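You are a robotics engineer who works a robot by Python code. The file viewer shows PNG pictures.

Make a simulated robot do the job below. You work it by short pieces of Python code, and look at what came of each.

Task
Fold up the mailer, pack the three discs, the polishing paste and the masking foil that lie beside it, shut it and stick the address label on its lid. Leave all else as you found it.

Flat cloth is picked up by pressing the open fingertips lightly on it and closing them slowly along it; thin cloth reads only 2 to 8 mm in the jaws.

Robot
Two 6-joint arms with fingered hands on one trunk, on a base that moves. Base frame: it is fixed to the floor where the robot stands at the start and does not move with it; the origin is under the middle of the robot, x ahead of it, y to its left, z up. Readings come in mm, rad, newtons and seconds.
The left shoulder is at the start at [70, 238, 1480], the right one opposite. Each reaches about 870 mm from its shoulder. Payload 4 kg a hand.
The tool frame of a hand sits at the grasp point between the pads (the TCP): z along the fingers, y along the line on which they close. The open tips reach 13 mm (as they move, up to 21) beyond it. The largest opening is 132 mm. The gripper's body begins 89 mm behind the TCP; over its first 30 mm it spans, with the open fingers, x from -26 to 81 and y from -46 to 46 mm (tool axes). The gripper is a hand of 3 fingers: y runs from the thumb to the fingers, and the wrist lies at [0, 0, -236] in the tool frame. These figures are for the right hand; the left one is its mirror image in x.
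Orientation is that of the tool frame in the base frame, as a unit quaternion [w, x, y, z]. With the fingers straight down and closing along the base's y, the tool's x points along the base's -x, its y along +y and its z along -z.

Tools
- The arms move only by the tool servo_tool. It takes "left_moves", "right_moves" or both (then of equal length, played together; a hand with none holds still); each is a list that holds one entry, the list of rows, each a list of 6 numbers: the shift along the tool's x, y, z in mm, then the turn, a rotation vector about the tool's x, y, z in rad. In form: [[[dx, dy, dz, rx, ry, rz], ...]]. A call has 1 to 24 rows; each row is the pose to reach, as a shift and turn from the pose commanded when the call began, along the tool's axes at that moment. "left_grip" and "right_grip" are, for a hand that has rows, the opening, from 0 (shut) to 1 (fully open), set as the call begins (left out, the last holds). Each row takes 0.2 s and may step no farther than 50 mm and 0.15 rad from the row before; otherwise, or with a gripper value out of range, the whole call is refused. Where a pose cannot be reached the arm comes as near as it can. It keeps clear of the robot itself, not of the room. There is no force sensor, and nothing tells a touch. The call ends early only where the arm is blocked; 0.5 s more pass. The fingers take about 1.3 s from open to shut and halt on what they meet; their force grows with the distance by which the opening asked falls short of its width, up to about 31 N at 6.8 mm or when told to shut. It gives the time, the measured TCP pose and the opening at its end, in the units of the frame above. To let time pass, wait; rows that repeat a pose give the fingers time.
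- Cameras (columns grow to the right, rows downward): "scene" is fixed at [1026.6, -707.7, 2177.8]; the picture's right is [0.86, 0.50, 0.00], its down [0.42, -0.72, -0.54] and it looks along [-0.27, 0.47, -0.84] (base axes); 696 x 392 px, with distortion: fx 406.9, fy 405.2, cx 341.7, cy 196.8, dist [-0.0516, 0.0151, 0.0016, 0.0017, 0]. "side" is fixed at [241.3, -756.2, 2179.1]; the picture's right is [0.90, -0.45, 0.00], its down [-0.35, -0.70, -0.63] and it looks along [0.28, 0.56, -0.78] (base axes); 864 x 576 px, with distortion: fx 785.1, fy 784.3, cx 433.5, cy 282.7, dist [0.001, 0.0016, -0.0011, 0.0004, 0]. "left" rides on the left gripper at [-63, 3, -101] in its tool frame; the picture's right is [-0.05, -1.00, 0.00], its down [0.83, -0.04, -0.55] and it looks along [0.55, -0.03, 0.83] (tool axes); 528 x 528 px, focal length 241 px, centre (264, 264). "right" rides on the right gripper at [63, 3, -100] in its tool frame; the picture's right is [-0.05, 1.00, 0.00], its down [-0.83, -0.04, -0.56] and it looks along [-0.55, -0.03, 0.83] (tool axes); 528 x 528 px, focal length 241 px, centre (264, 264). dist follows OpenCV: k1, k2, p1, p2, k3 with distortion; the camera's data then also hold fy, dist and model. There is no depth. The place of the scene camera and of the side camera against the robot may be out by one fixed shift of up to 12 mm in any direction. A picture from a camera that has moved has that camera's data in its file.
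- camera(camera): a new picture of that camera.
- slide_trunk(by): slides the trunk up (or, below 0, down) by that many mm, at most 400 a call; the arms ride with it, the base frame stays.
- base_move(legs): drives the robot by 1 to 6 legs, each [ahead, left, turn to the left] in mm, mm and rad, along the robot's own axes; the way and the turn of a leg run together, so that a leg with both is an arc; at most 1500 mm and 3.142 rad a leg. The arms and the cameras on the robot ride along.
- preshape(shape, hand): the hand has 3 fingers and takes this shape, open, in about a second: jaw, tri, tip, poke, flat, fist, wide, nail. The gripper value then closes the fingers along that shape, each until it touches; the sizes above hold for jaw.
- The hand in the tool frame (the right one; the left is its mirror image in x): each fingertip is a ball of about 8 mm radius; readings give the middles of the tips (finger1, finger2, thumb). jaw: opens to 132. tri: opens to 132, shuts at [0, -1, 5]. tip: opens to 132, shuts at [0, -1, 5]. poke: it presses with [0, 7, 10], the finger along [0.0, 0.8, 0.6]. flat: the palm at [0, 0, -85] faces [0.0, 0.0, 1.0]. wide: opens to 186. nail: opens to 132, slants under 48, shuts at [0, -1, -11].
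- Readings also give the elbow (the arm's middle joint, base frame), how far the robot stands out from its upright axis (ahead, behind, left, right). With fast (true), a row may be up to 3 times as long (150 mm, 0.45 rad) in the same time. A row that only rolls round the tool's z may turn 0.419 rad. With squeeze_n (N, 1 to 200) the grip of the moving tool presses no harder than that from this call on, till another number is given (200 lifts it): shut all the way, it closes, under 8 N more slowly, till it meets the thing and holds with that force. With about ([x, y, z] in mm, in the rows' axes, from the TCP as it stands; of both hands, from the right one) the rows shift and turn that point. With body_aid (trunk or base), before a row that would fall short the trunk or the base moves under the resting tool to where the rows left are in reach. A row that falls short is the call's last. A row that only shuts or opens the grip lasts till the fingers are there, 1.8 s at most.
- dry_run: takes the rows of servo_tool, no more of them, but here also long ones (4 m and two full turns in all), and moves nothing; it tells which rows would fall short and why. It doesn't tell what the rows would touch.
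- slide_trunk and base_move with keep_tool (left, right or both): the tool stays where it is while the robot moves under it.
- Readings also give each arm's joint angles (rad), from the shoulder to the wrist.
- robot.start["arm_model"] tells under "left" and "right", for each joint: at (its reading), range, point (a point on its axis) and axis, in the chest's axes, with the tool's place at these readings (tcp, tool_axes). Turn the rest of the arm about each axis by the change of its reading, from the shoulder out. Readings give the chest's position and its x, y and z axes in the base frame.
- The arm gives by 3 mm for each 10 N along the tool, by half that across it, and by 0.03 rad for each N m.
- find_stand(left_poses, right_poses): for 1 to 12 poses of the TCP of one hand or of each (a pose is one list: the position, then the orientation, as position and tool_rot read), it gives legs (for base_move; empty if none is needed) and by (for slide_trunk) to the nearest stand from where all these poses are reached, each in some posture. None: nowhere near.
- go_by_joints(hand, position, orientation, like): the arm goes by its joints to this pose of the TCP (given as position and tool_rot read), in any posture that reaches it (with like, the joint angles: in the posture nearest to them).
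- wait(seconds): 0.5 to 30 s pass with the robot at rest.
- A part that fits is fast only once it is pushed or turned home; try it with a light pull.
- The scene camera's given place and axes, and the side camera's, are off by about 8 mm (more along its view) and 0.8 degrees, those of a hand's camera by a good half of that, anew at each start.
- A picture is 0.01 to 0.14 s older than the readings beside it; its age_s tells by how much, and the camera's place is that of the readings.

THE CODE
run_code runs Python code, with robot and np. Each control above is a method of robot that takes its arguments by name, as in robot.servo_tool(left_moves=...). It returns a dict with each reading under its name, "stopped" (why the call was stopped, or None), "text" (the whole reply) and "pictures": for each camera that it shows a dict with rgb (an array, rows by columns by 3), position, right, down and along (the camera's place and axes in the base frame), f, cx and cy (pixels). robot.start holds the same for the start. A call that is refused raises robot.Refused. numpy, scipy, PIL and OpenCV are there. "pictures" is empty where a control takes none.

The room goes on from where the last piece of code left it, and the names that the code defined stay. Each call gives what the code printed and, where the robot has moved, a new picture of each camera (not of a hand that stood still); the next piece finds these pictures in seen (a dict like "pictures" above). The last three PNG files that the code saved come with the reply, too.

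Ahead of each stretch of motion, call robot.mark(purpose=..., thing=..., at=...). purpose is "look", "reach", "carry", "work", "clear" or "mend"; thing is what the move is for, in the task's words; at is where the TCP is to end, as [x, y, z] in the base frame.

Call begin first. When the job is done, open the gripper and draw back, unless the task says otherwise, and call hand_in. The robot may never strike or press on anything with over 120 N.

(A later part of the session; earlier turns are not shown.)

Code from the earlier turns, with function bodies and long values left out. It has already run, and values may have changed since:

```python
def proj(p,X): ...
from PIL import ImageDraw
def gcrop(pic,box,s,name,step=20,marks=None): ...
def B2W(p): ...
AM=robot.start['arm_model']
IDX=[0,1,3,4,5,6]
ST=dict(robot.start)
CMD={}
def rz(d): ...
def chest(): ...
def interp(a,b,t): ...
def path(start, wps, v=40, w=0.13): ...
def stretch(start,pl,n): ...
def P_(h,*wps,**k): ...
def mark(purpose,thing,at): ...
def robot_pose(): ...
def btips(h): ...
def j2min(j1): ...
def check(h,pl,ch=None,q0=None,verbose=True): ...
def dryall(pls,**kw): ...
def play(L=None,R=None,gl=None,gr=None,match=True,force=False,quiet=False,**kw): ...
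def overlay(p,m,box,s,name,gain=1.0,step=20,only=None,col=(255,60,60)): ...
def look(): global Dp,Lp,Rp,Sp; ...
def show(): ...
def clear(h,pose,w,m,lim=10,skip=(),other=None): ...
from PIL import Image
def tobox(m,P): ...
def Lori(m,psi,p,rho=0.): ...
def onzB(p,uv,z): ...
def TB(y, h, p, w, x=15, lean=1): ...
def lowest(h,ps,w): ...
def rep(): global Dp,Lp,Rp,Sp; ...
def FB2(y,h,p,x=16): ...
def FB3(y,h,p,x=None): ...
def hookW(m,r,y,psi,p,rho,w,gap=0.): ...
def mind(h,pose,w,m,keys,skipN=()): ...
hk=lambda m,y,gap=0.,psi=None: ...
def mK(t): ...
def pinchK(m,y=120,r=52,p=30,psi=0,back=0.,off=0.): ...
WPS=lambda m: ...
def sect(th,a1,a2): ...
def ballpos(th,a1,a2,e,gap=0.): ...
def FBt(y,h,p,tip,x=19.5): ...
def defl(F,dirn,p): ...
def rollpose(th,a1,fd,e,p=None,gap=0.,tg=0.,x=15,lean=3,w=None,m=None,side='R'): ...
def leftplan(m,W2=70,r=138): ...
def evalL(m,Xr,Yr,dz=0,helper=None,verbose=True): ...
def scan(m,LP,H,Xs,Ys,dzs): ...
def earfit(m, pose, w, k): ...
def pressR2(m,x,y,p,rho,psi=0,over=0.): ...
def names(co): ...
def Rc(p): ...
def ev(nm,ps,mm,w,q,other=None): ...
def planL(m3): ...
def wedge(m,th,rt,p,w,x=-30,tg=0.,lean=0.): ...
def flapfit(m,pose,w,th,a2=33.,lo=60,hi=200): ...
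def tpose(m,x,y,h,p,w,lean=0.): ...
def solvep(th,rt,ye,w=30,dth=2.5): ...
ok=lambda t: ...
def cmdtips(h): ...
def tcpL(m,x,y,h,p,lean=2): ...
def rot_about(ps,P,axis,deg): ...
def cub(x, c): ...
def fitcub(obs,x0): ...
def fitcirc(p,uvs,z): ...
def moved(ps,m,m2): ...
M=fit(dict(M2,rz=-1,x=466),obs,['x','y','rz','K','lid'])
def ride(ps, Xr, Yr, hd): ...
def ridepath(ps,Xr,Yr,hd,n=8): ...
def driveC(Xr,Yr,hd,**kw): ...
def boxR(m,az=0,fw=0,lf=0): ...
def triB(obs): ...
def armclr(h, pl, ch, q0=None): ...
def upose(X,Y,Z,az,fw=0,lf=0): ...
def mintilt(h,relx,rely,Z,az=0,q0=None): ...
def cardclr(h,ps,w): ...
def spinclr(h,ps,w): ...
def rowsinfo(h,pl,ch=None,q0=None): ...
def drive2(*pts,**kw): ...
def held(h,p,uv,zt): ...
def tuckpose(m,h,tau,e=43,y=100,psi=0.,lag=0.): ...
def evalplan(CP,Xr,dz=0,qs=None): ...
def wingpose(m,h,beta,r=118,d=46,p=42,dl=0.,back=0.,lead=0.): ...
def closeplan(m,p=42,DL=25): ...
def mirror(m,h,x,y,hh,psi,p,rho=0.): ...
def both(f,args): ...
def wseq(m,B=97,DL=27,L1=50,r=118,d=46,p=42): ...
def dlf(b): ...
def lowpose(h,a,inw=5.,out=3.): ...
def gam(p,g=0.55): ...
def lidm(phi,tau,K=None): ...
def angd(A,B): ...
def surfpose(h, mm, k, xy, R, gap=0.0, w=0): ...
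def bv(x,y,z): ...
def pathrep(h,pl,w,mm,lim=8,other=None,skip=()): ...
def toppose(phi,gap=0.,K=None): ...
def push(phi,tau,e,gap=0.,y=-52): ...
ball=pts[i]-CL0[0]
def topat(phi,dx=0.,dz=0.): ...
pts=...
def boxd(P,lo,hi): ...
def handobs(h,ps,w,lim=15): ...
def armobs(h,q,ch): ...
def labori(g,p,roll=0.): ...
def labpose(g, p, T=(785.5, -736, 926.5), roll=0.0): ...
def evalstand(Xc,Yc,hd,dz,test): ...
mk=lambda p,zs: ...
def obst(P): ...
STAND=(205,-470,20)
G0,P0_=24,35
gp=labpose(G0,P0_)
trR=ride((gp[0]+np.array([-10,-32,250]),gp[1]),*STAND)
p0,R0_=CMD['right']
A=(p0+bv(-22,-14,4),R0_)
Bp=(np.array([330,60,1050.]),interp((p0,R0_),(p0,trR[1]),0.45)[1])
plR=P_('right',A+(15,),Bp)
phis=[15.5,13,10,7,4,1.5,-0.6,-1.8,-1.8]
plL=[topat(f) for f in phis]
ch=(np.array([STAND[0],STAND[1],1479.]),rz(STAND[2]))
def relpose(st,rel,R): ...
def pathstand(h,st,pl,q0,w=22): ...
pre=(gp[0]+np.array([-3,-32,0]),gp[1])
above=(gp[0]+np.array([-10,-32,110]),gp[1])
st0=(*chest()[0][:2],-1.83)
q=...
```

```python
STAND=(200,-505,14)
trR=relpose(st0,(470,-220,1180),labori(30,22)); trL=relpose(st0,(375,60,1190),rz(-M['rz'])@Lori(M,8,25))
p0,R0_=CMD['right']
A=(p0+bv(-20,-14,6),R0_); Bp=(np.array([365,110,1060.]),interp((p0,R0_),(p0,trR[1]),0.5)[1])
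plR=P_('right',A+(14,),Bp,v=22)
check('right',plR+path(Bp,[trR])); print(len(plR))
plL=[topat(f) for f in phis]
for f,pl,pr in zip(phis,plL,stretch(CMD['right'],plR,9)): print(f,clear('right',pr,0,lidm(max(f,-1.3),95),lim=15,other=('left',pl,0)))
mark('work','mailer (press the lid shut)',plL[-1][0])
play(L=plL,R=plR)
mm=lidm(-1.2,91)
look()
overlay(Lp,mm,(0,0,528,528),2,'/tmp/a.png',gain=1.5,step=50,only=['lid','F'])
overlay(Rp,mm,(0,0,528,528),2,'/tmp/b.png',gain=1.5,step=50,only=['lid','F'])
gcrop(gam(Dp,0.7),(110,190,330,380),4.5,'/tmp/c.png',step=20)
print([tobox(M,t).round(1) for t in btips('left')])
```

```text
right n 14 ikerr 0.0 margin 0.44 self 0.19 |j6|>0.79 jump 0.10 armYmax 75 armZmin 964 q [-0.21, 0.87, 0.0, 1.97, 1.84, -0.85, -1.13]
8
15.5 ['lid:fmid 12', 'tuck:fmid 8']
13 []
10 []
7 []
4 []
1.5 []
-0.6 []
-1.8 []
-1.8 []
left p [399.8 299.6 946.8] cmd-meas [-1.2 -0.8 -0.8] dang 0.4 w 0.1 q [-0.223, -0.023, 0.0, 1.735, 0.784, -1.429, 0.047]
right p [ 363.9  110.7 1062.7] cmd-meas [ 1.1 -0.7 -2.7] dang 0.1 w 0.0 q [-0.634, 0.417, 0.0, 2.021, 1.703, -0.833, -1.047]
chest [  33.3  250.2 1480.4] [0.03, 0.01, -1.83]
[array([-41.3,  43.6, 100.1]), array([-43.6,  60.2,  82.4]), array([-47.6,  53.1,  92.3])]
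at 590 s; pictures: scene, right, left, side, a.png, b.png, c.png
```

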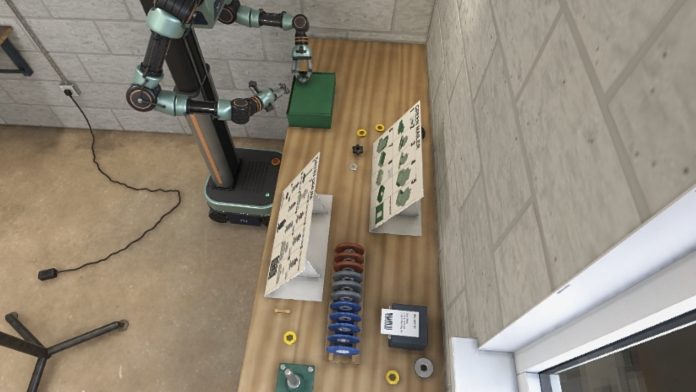

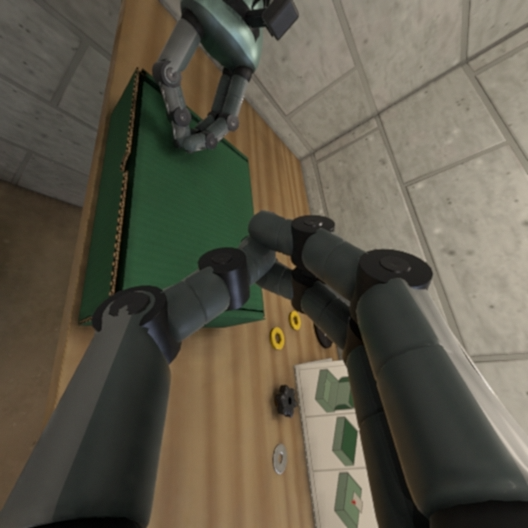

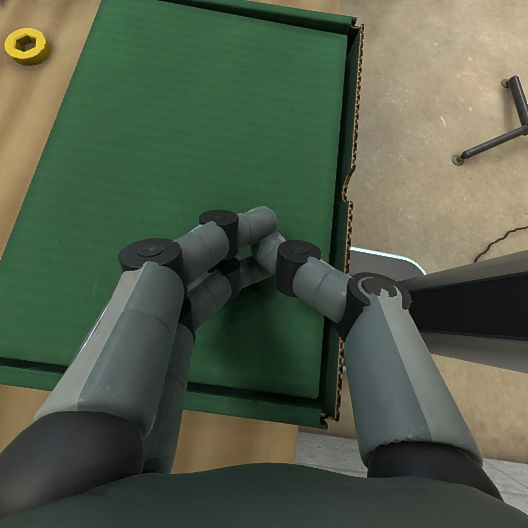

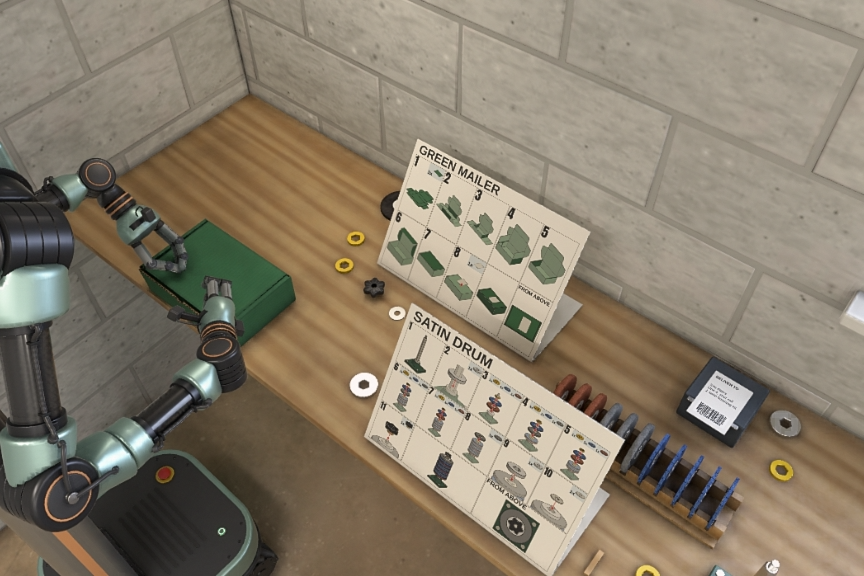

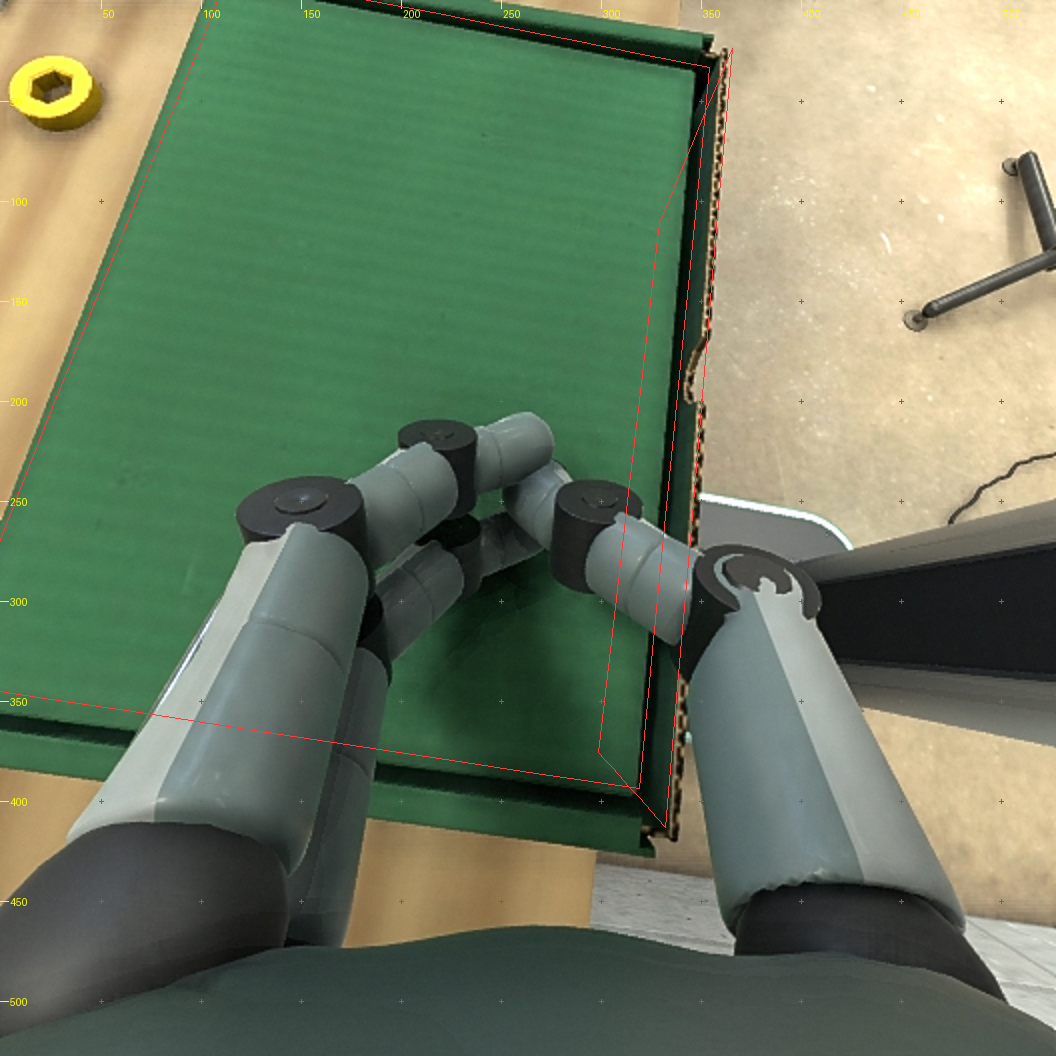

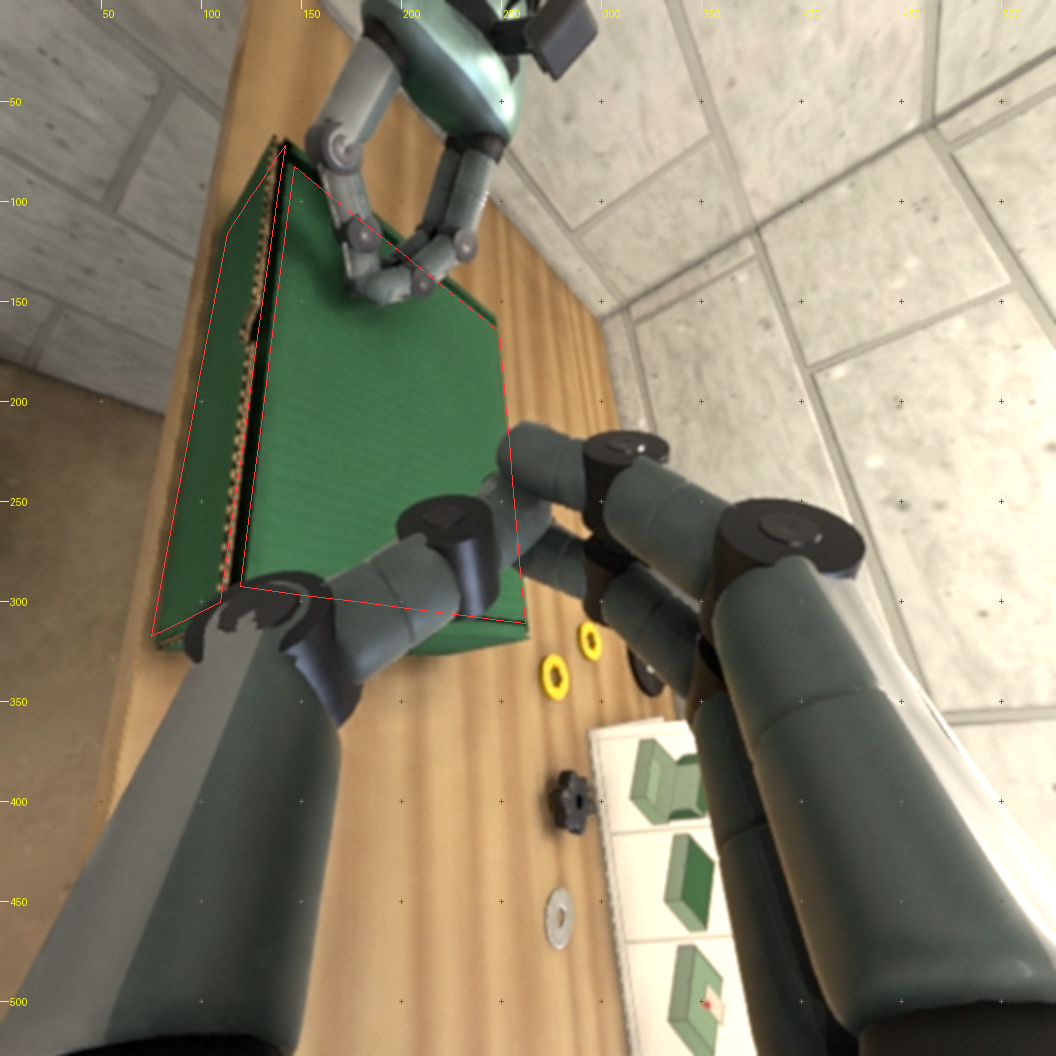

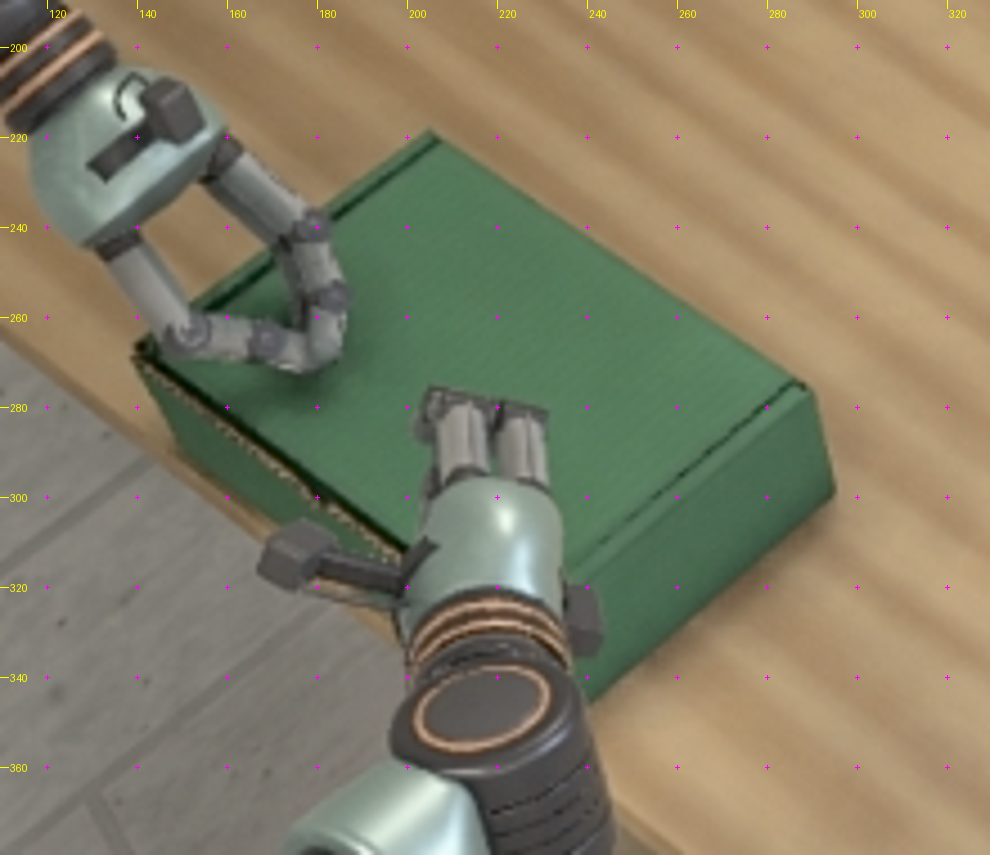

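```python
p0,R0_=CMD['left']
A=(p0+np.array([0,0,14.]),R0_); Bp=interp((p0,R0_),trL,0.35)
mark('clear','mailer (lid)',Bp[0])
play(L=P_('left',A+(7,),Bp,v=30))
look()
overlay(Lp,mm,(0,0,528,528),2,'/tmp/a.png',gain=1.5,step=50,only=['lid','F'])
overlay(Rp,mm,(40,30,300,350),3,'/tmp/b.png',gain=1.5,step=50,only=['lid','F'])
gcrop(gam(Dp,0.7),(110,190,330,380),4.5,'/tmp/c.png',step=20)
```

```text
left p [ 403.7  299.5 1031.2] cmd-meas [-0.8 -1.2  0.2] dang 0.3 w 0.1 q [-0.232, 0.04, 0.0, 1.946, 0.939, -1.538, 0.206]
right p [ 364.1  110.9 1062.3] cmd-meas [ 0.9 -0.9 -2.3] dang 0.1 w 0.0 q [-0.634, 0.417, 0.0, 2.021, 1.705, -0.833, -1.047]
chest [  34.2  249.8 1479. ] [0.02, 0.04, -1.83]
at 592 s; pictures: scene, left, side, a.png, b.png, c.png
```

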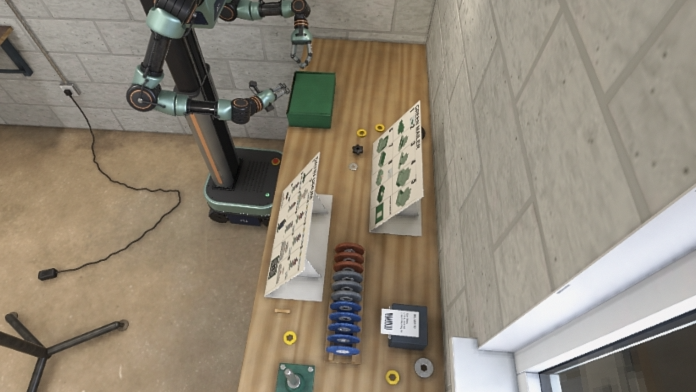

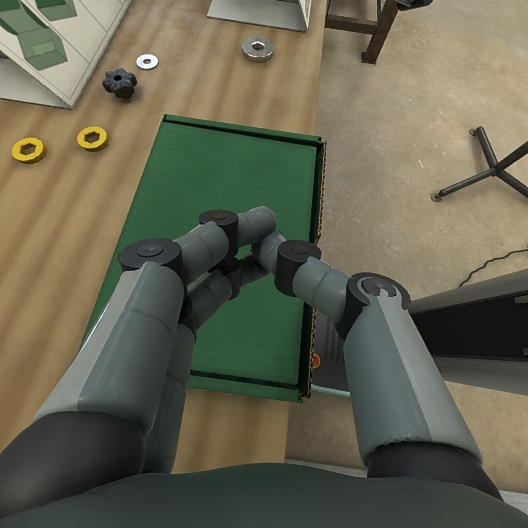

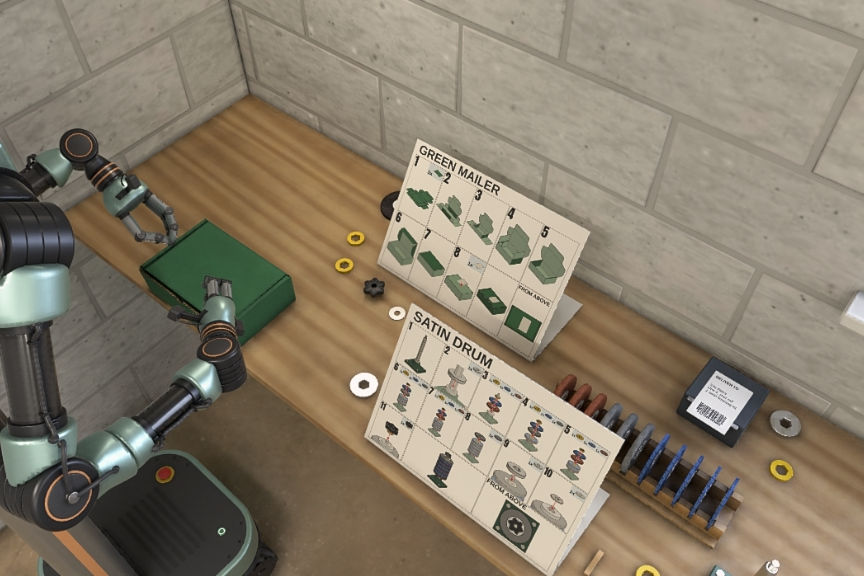

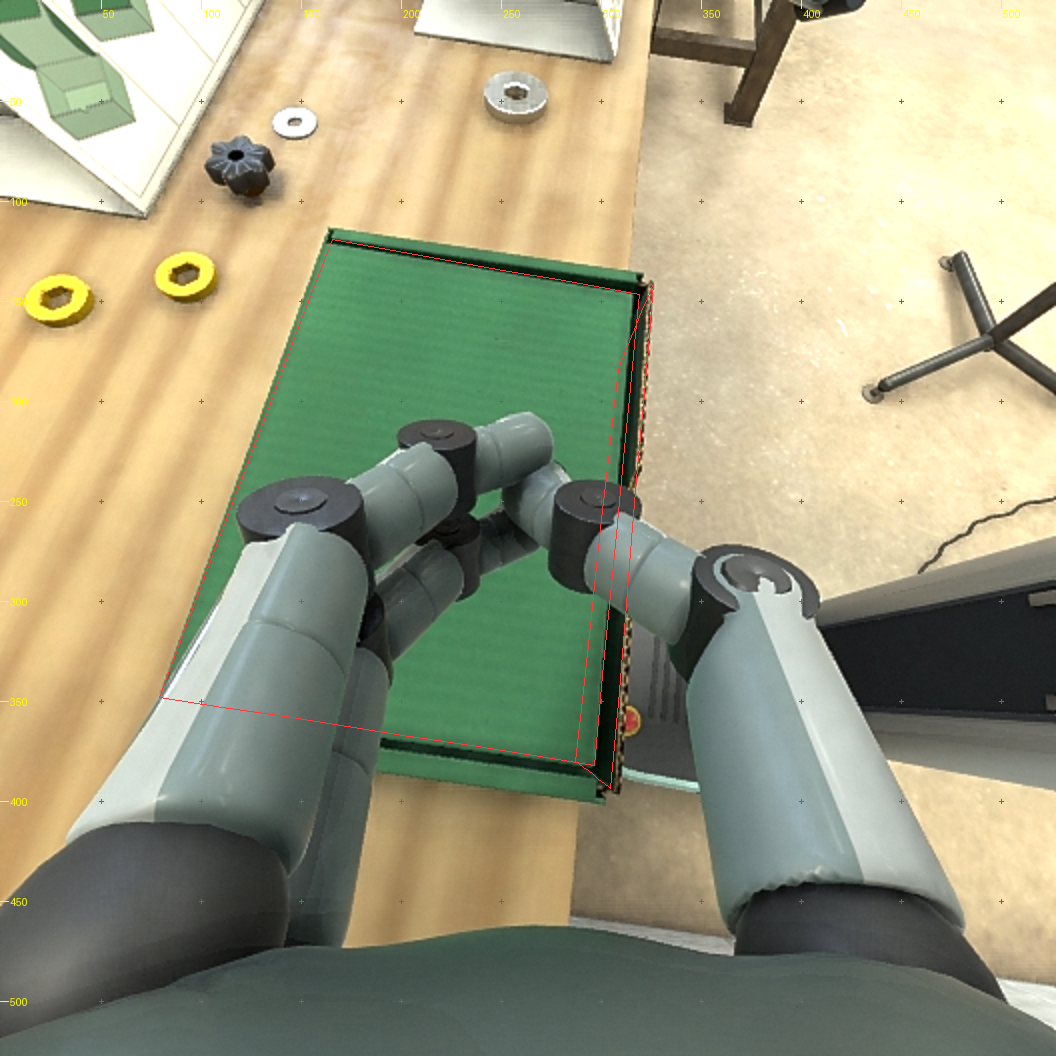

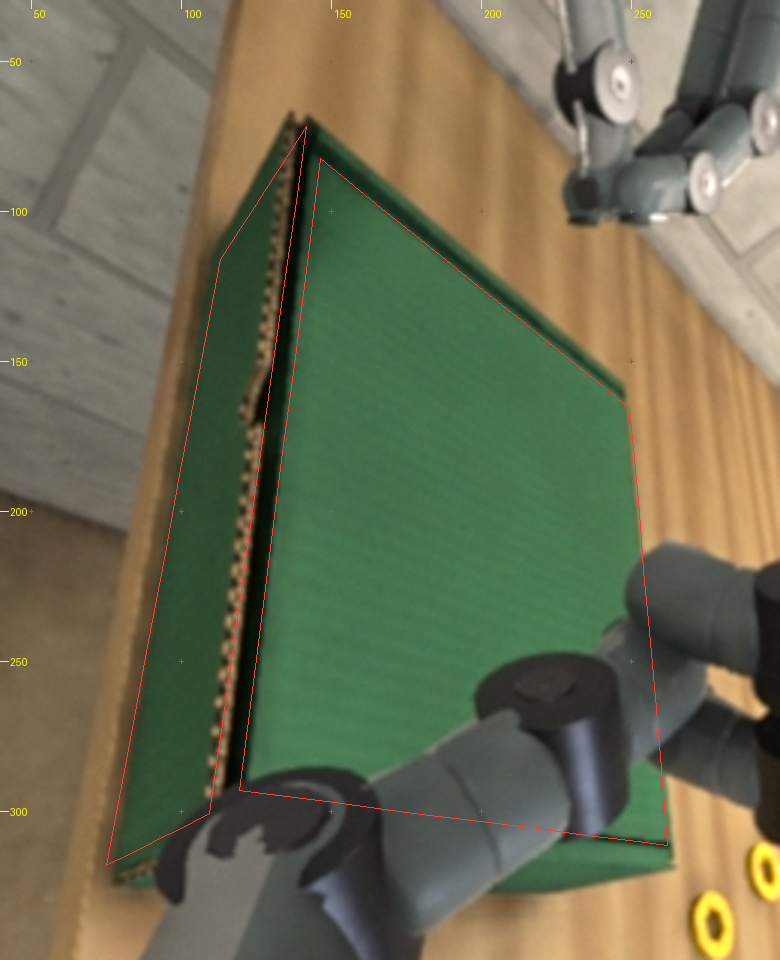

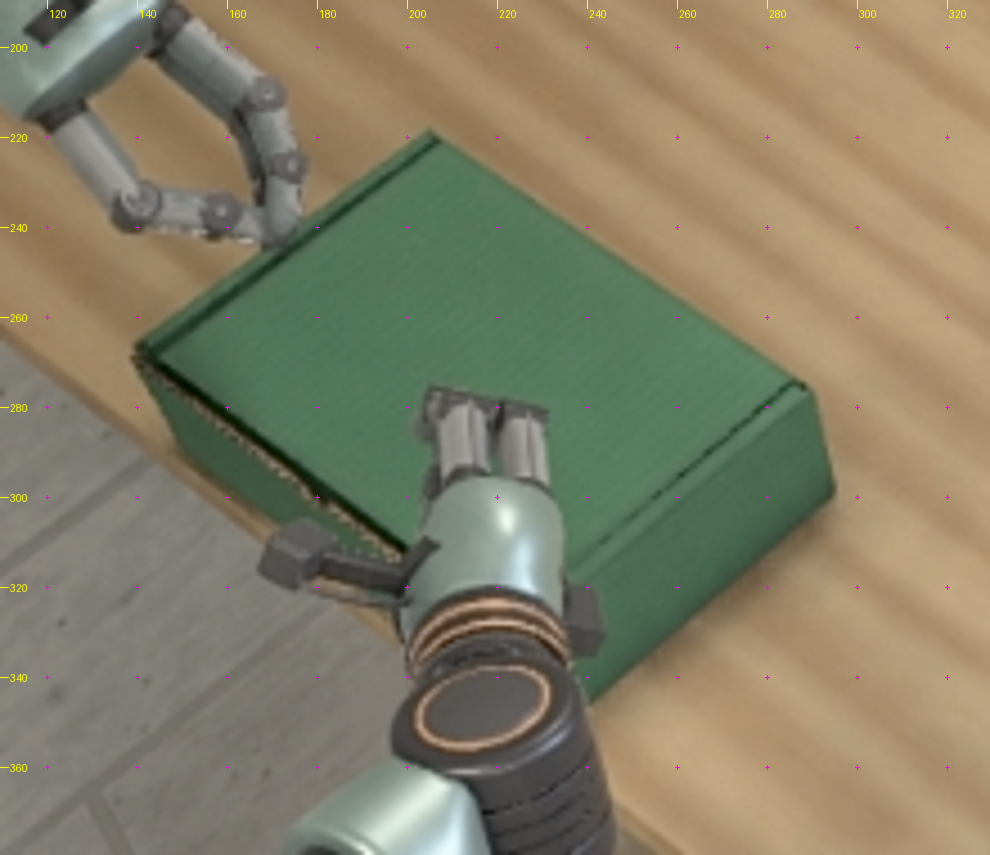

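```python
M.update(lid=mm['lid'],tuck=91.,WL=90.,WR=90.)
plL=P_('left',trL); plR=P_('right',trR)
qL=check('left',plL)[2]; qR=check('right',plR)[2]
cp=chest()[0]
for t in np.linspace(0,1,9):
    st=(cp[0]+(STAND[0]-cp[0])*t,cp[1]+(STAND[1]-cp[1])*t,-1.83+(STAND[2]+1.83)*t); ch=(np.array([st[0],st[1],1479.]),rz(st[2]))
    pr=relpose(st,(470,-220,1180),labori(30,22)); pl=relpose(st,(375,60,1190),rz(-M['rz'])@Lori(M,8,25))
    print(np.round(st),armobs('right',qR,ch),armobs('left',qL,ch),handobs('right',pr,24,60),handobs('left',pl,0,60))
print(ST['stands out'],robot_pose())
print(clear('right',trR,24,M,lim=60,other=('left',trL,0)))
```

```text
left n 4 ikerr 0.0 margin 0.30 self 0.22 |j6|>1.55 jump 0.10 armYmax 626 armZmin 1095 q [-0.13, 0.21, 0.0, 2.21, 1.3, -1.55, 0.57]
right n 6 ikerr 0.0 margin 0.47 self 0.66 |j6|>0.78 jump 0.10 armYmax -35 armZmin 1097 q [-0.21, 0.87, 0.0, 1.97, 1.85, -0.85, -1.13]
[ 34. 250.  -2.] ('satin', np.float64(164.99246834394896)) ('bench', np.float64(331.01429412201924)) [] []
[ 55. 155.   0.] ('satin', np.float64(135.4409866264709)) ('bench', np.float64(324.67755418655054)) [] []
[76. 61.  2.] ('satin', np.float64(116.05078474104704)) ('bench', np.float64(318.5426506941207)) ['satin:tprox 43', 'satinb:tprox 43'] []
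[ 96. -33.   4.] ('satin', np.float64(101.91563618849742)) ('bench', np.float64(312.6066549418327)) ['satin:tprox 36', 'satinb:tprox 36'] []
[ 117. -128.    6.] ('satin', np.float64(94.17450419015904)) ('bench', np.float64(306.86747226547755)) ['satin:tprox 51', 'satinb:tprox 51'] []
[ 138. -222.    8.] ('satin', np.float64(93.48059654067904)) ('bench', np.float64(301.32392028146916)) [] []
[ 159. -316.   10.] ('satin', np.float64(99.79366392242221)) ('satin', np.float64(244.8900242487345)) [] []
[ 179. -411.   12.] ('satin', np.float64(132.0908631306752)) ('satin', np.float64(182.95124660936705)) [] ['satin:ftip 55', 'satinb:ftip 55']
[ 200. -505.   14.] ('spindle', np.float64(141.32310547176044)) ('satin', np.float64(138.60615718159409)) [] ['satin:ftip 56', 'satinb:ftip 56']
[413.0, 256.0, 301.0, 435.0] (np.float64(36.39181342468431), np.float64(250.88857270840973), np.float64(-0.030879020478639108))
[]
at 592 s; pictures: none, as the robot has not moved
```

```python
mark('reach','address label',trR[0])
play(L=plL,R=plR,gr=0.19,quiet=True)
mark('reach','address label',relpose(STAND,(470,-220,1180),np.eye(3))[0])
drive2(STAND)
show(); look()
def ovl(p,box,s,name,gain=1.0,step=20,extra=None):
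    gcrop(np.clip(p['rgb']*float(gain),0,255).astype(np.uint8),box,s,name,step=step); im=Image.open(name); d=ImageDraw.Draw(im)
    polys=[[(774,-677,926.5),(773.4,-753,926.5),(888.6,-754,926.5),(890,-677.6,926.5)],[(806,-774.5,926),(806,-658,926),(915,-658,926),(915,-775,926)],[(800,-766,922),(800,-666,922)],
           [(664+50*np.cos(a),-808,909+50*np.sin(a)) for a in np.linspace(0,2*np.pi,24)],[(529,-904,860),(529,-904,1075)]]+(extra or [])
    for P in polys:
        P=np.array(P+[P[0]],float)
        for a,b in zip(P[:-1],P[1:]):
            seg=B2W(np.linspace(a,b,6)); zc=(seg-p['position'])@np.array(p['along']); seg=seg[zc>8]
            if len(seg)>1: d.line([((u-box[0]+.5)*s,(v-box[1]+.5)*s) for u,v in proj(p,seg)],fill=(255,40,40))
    im.save(name)
ovl(Rp,(0,0,528,528),2,'/tmp/a.png',step=50)
```

```text
robot 195.9 -495.2 13.64 None
left p [ 545.7 -346.7 1188.5] cmd-meas [0. 0. 0.] dang 0.0 w 0.1 q [-0.138, 0.236, 0.0, 2.215, 1.316, -1.538, 0.564]
right p [ 702.9 -598.6 1180.4] cmd-meas [0. 0. 0.] dang 0.0 w 24.0 q [-0.241, 0.908, 0.0, 1.99, 1.874, -0.813, -1.14]
chest [ 195.9 -496.6 1480. ] [0.05, 0.09, 13.85]
at 600 s; pictures: scene, right, left, side, a.png
```

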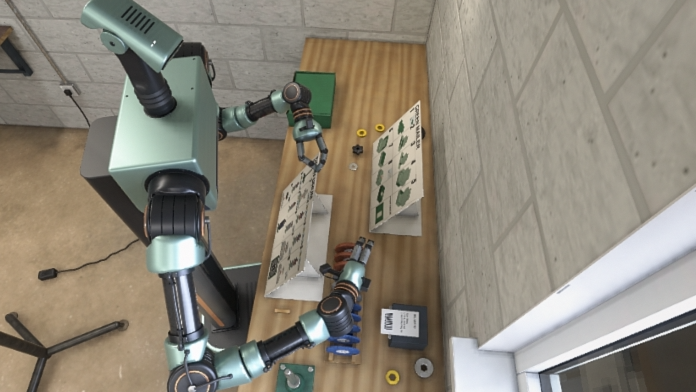

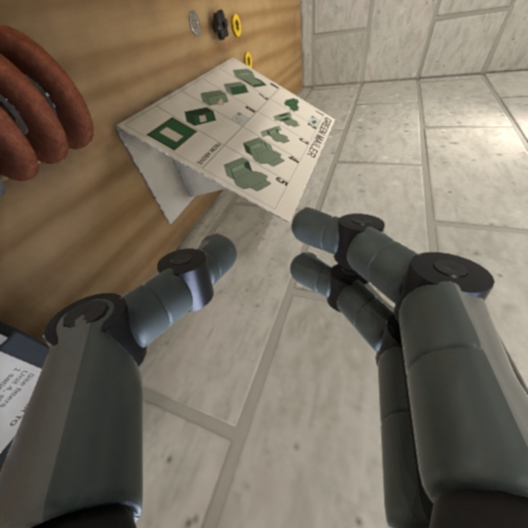

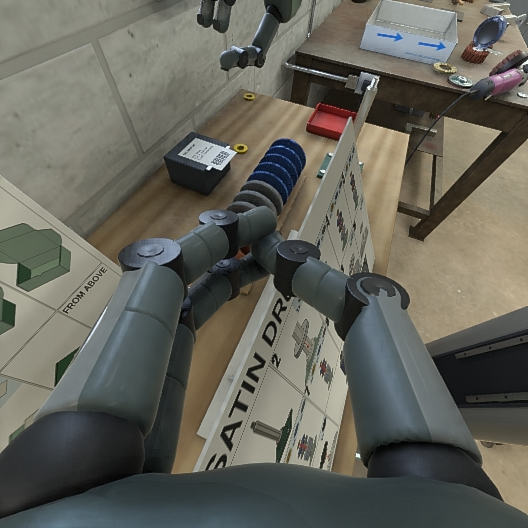

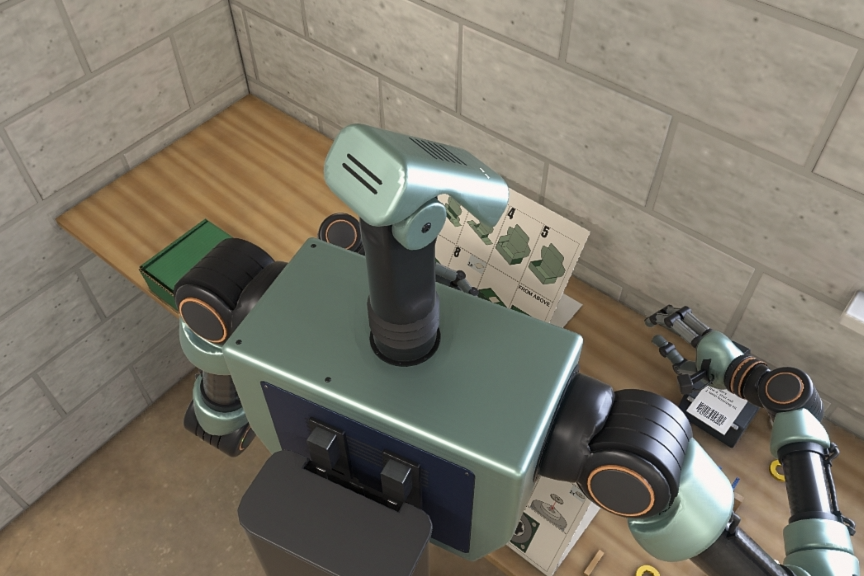

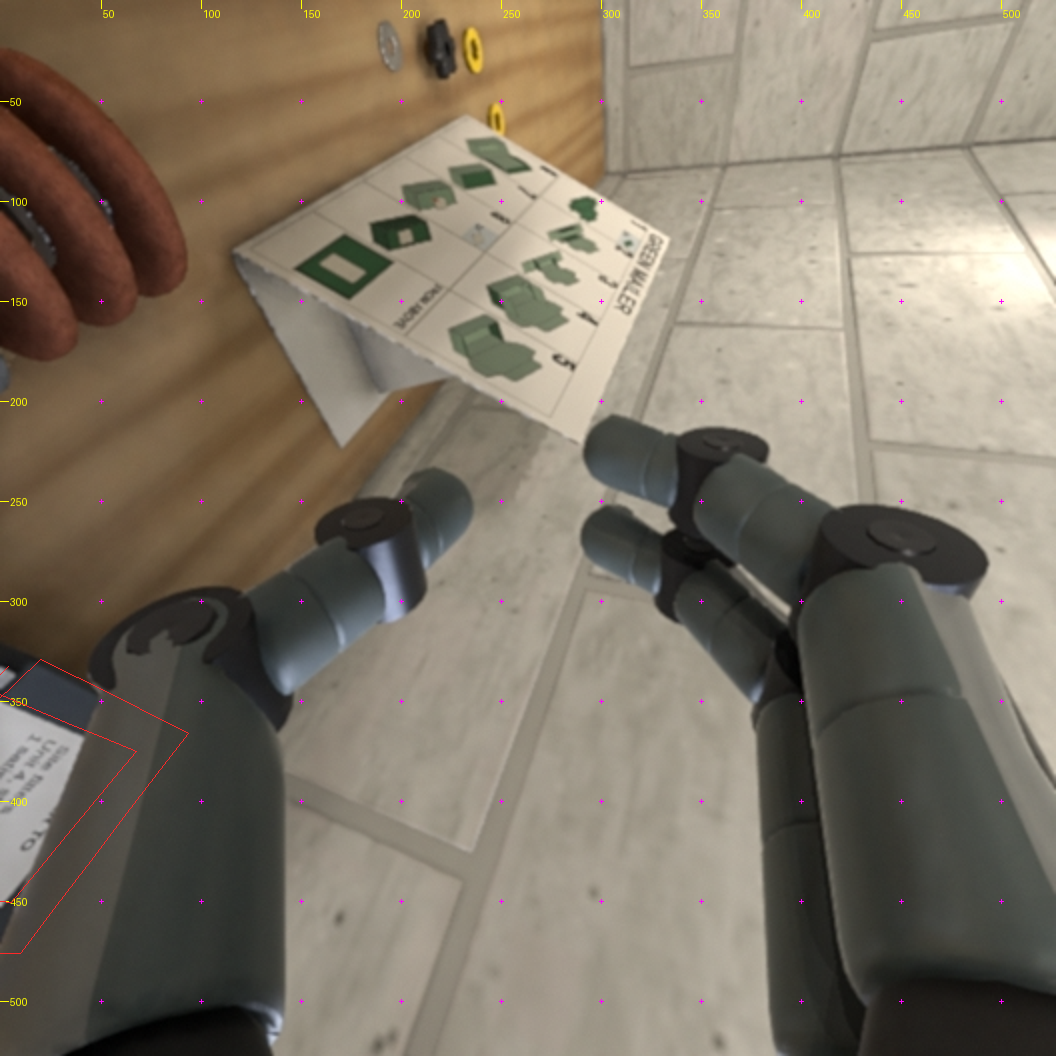

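```python
gp=labpose(G0,P0_); print(gp[0])
pre=(gp[0]+np.array([-4,-34,1]),gp[1]); above=(gp[0]+np.array([-8,-40,50]),gp[1]); hi=(gp[0]+np.array([-20,-20,140]),gp[1])
pl=P_('right',hi,above)
st=(*chest()[0][:2],13.85)
print(pathstand('right',st,pl+path(above,[pre,gp],v=10),ST['right_joint angles'],w=24)[0])
print(dryall({'right':pl+path(above,[pre,gp],v=10)}))
for ps in (above,pre,gp): print(handobs('right',ps,24,25), [(ps[0]+ps[1]@np.array(t)).round(0).tolist() for t in ((12,20,4.5),(-12,20,4.5),(0,-20,4.5))])
```

```text
[ 786.4 -734.1  929.1]
e0 s0.70 mar0.61 jump0.17 spindle 21 q[0.19, 0.55, 0.84, 1.67, -1.12, -1.79] ['disp:ftip 10', 'disp:ftip 11', 'disp:ftip 12', 'rod:ftip 10', 'rod:ftip 9', 'rod:ttip 12', 'rod:ttip 9']
every row is in reach
right fingertips at the last pose, as now bent (base frame): [[1005.0, -334.0, 943.0], [1029.0, -333.0, 943.0], [1017.0, -358.0, 910.0]]
[] [[774.0, -755.0, 993.0], [795.0, -765.0, 993.0], [775.0, -781.0, 960.0]]
['disp:ftip 12', 'rod:ftip 10', 'discs:cam 19'] [[778.0, -749.0, 944.0], [799.0, -759.0, 944.0], [779.0, -775.0, 911.0]]
['disp:ftip 10', 'rod:ttip 9', 'discs:cam 18'] [[782.0, -715.0, 943.0], [803.0, -725.0, 943.0], [783.0, -741.0, 910.0]]
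at 602 s; pictures: scene, side
```

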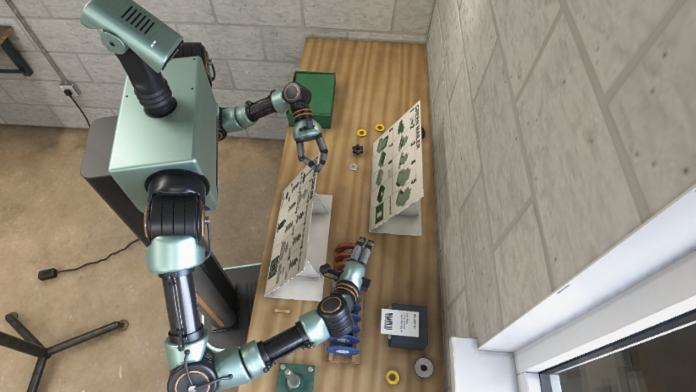

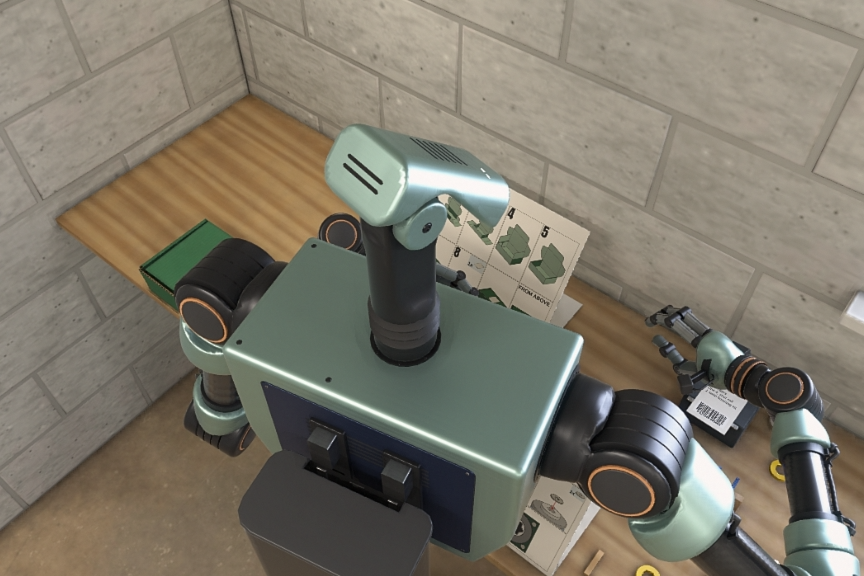

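```python
mark('reach','address label',above[0])
play(R=pl)
look()
ovl(Rp,(0,0,528,528),2,'/tmp/a.png',step=50)
ovl(Lp,(140,60,340,260),5,'/tmp/b.png',step=20)
ovl(Sp,(290,270,450,392),6,'/tmp/c.png',step=20)
```

```text
left p [ 545.6 -346.4 1188.3] cmd-meas [ 0.1 -0.4  0.2] dang 0.5 w 0.1 q [-0.14, 0.236, 0.0, 2.215, 1.316, -1.538, 0.564]
right p [ 780.  -774.   981.2] cmd-meas [-1.7 -0.1 -2.1] dang 0.3 w 24.1 q [0.054, 0.709, 0.0, 1.066, 1.792, -1.127, -1.676]
chest [ 196.2 -496.2 1480. ] [0.03, 0.11, 13.85]
at 606 s; pictures: scene, right, side, a.png, b.png, c.png
```

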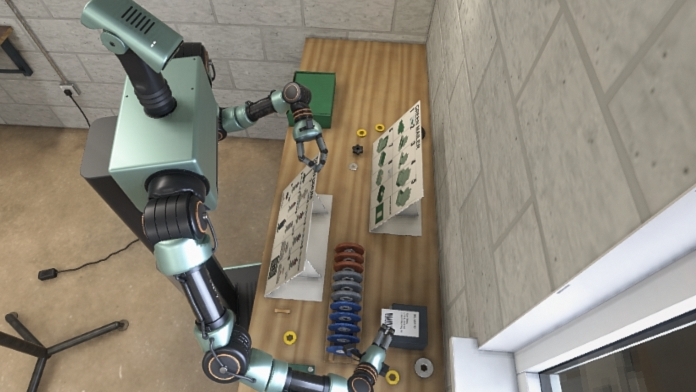

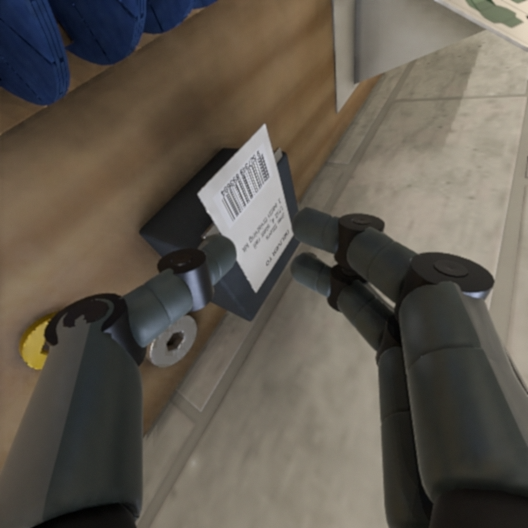

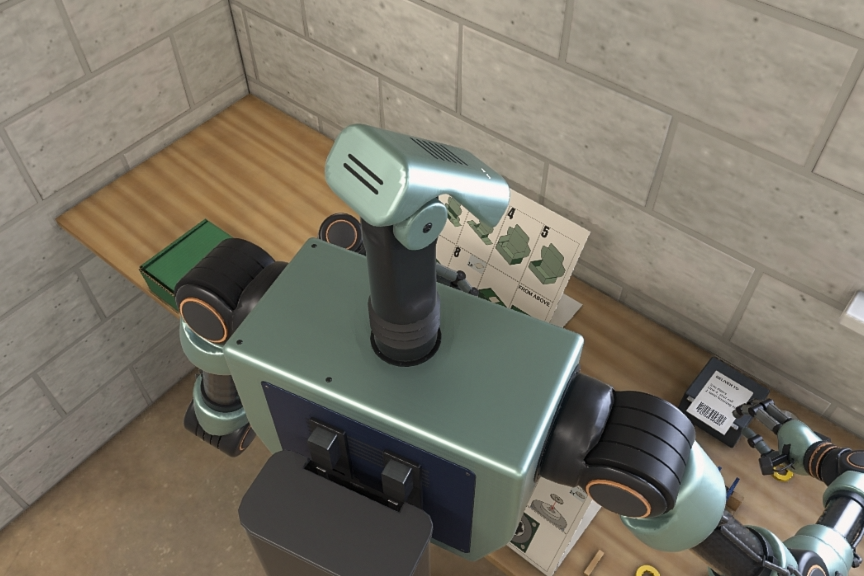

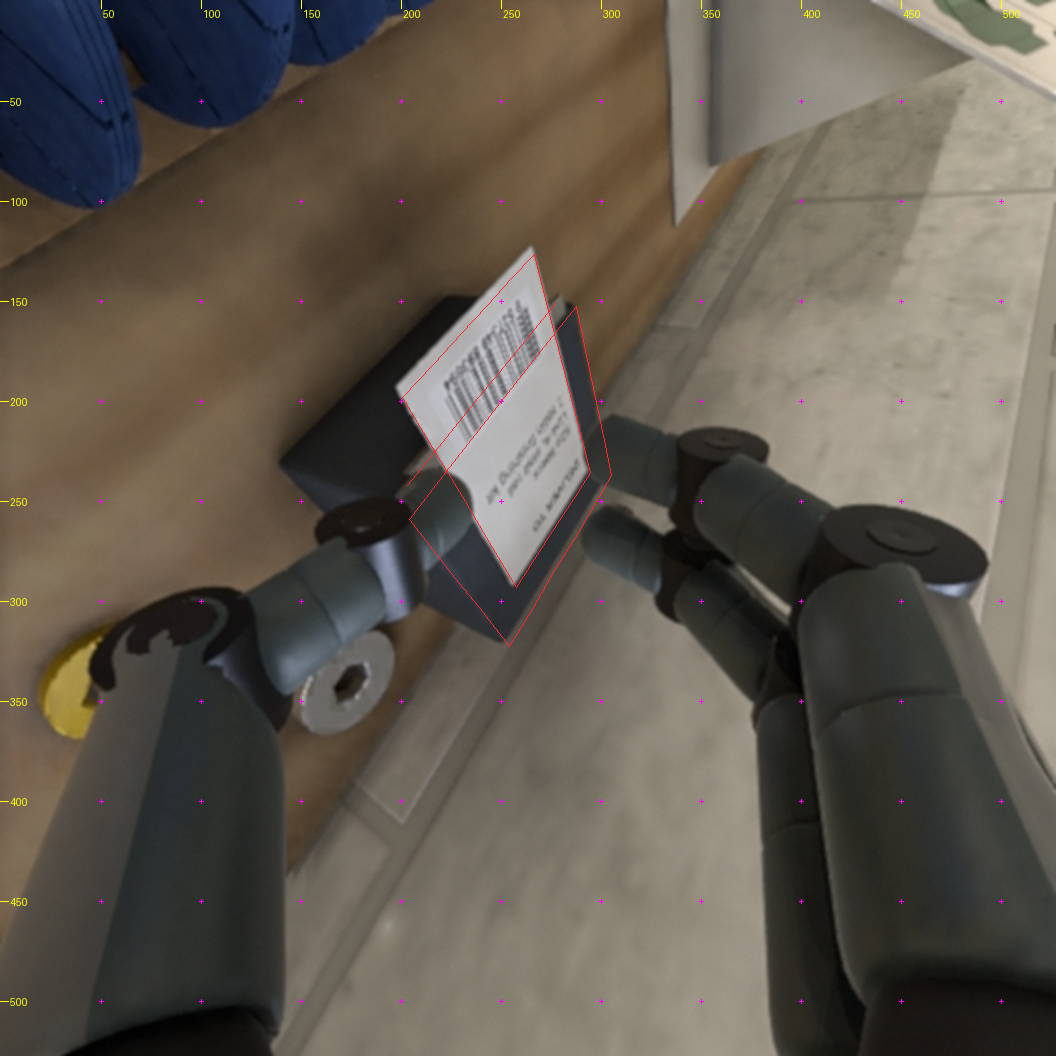

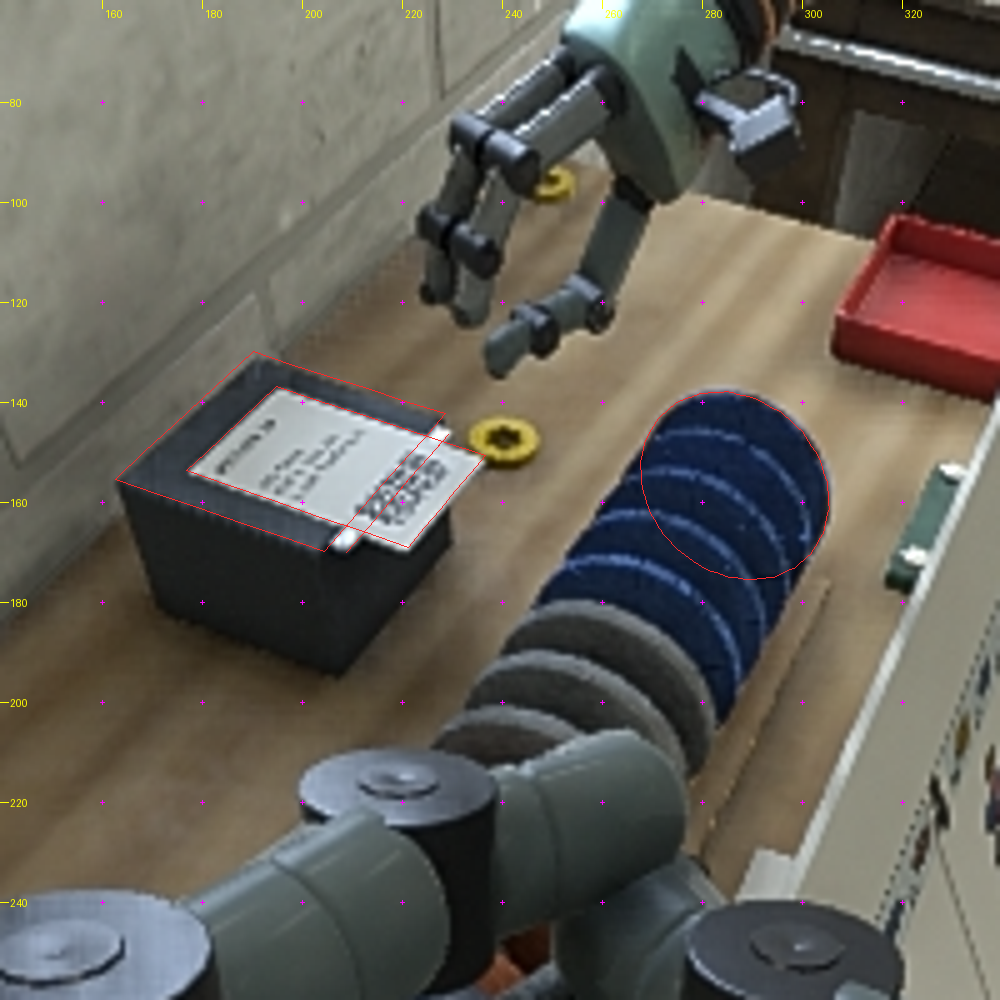

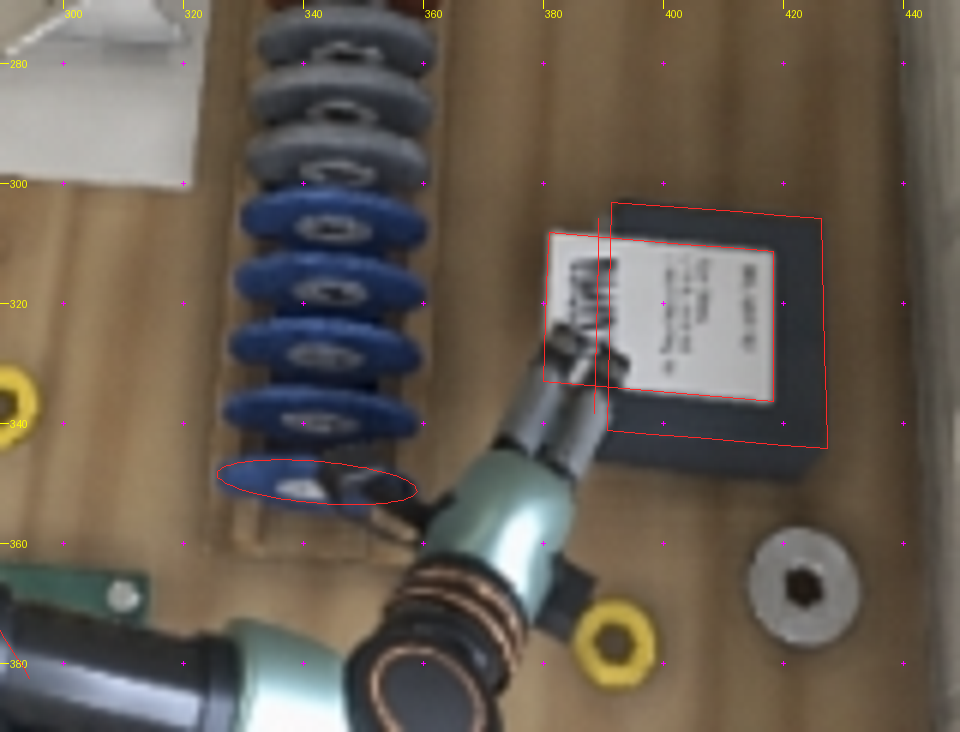

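```python
gcrop(gam(Rp,0.7),(170,110,320,310),5,'/tmp/a.png',step=10)
gcrop(gam(Lp,0.7),(165,125,250,185),12,'/tmp/b.png',step=10)
oR={'FL':(264.7,122.3),'FR':(196.3,192.2),'BR':(256.3,292.3)}; oL={'FL':(221.5,169.3),'FR':(237,151),'BR':(195,137)}
for k in oR:
    print(k,'RL',*triB([(Rp,oR[k]),(Lp,oL[k])]),'| R+fixed',*triB([(Rp,oR[k]),(Dp,pts[k][0]),(Sp,pts[k][1])]),'| z926.5',onzB(Rp,oR[k],926.5).round(1))
print([t.round(1) for t in btips('right')]); print(proj(Rp,B2W(btips('right'))).round(1),proj(Lp,B2W(btips('right'))).round(1))
```

```text
FL RL [ 772.1 -676.3  925.9] [1. 1.] | R+fixed [ 773.5 -676.3  926.1] [2.3 1.8 0.6] | z926.5 [ 770.5 -677.8  926.5]
FR RL [ 770.9 -752.4  925.6] [1.4 1.4] | R+fixed [ 772.8 -752.3  924.1] [2.4 1.8 0.9] | z926.5 [ 768.7 -753.4  926.5]
BR RL [ 887.9 -754.2  925.6] [0.6 0.6] | R+fixed [ 888.6 -754.   924.8] [0.3 0.4 0.1] | z926.5 [ 885.3 -754.9  926.5]
[array([ 775.5, -755.5,  994.9]), array([ 797.5, -764.3,  994.8]), array([ 777. , -781.9,  961.4])]
[[306.1 229.4]
 [304.1 271.8]
 [218.1 256.3]] [[235.1 120.7]
 [227.9 116.1]
 [240.2 129.8]]
at 606 s; pictures: a.png, b.png
```

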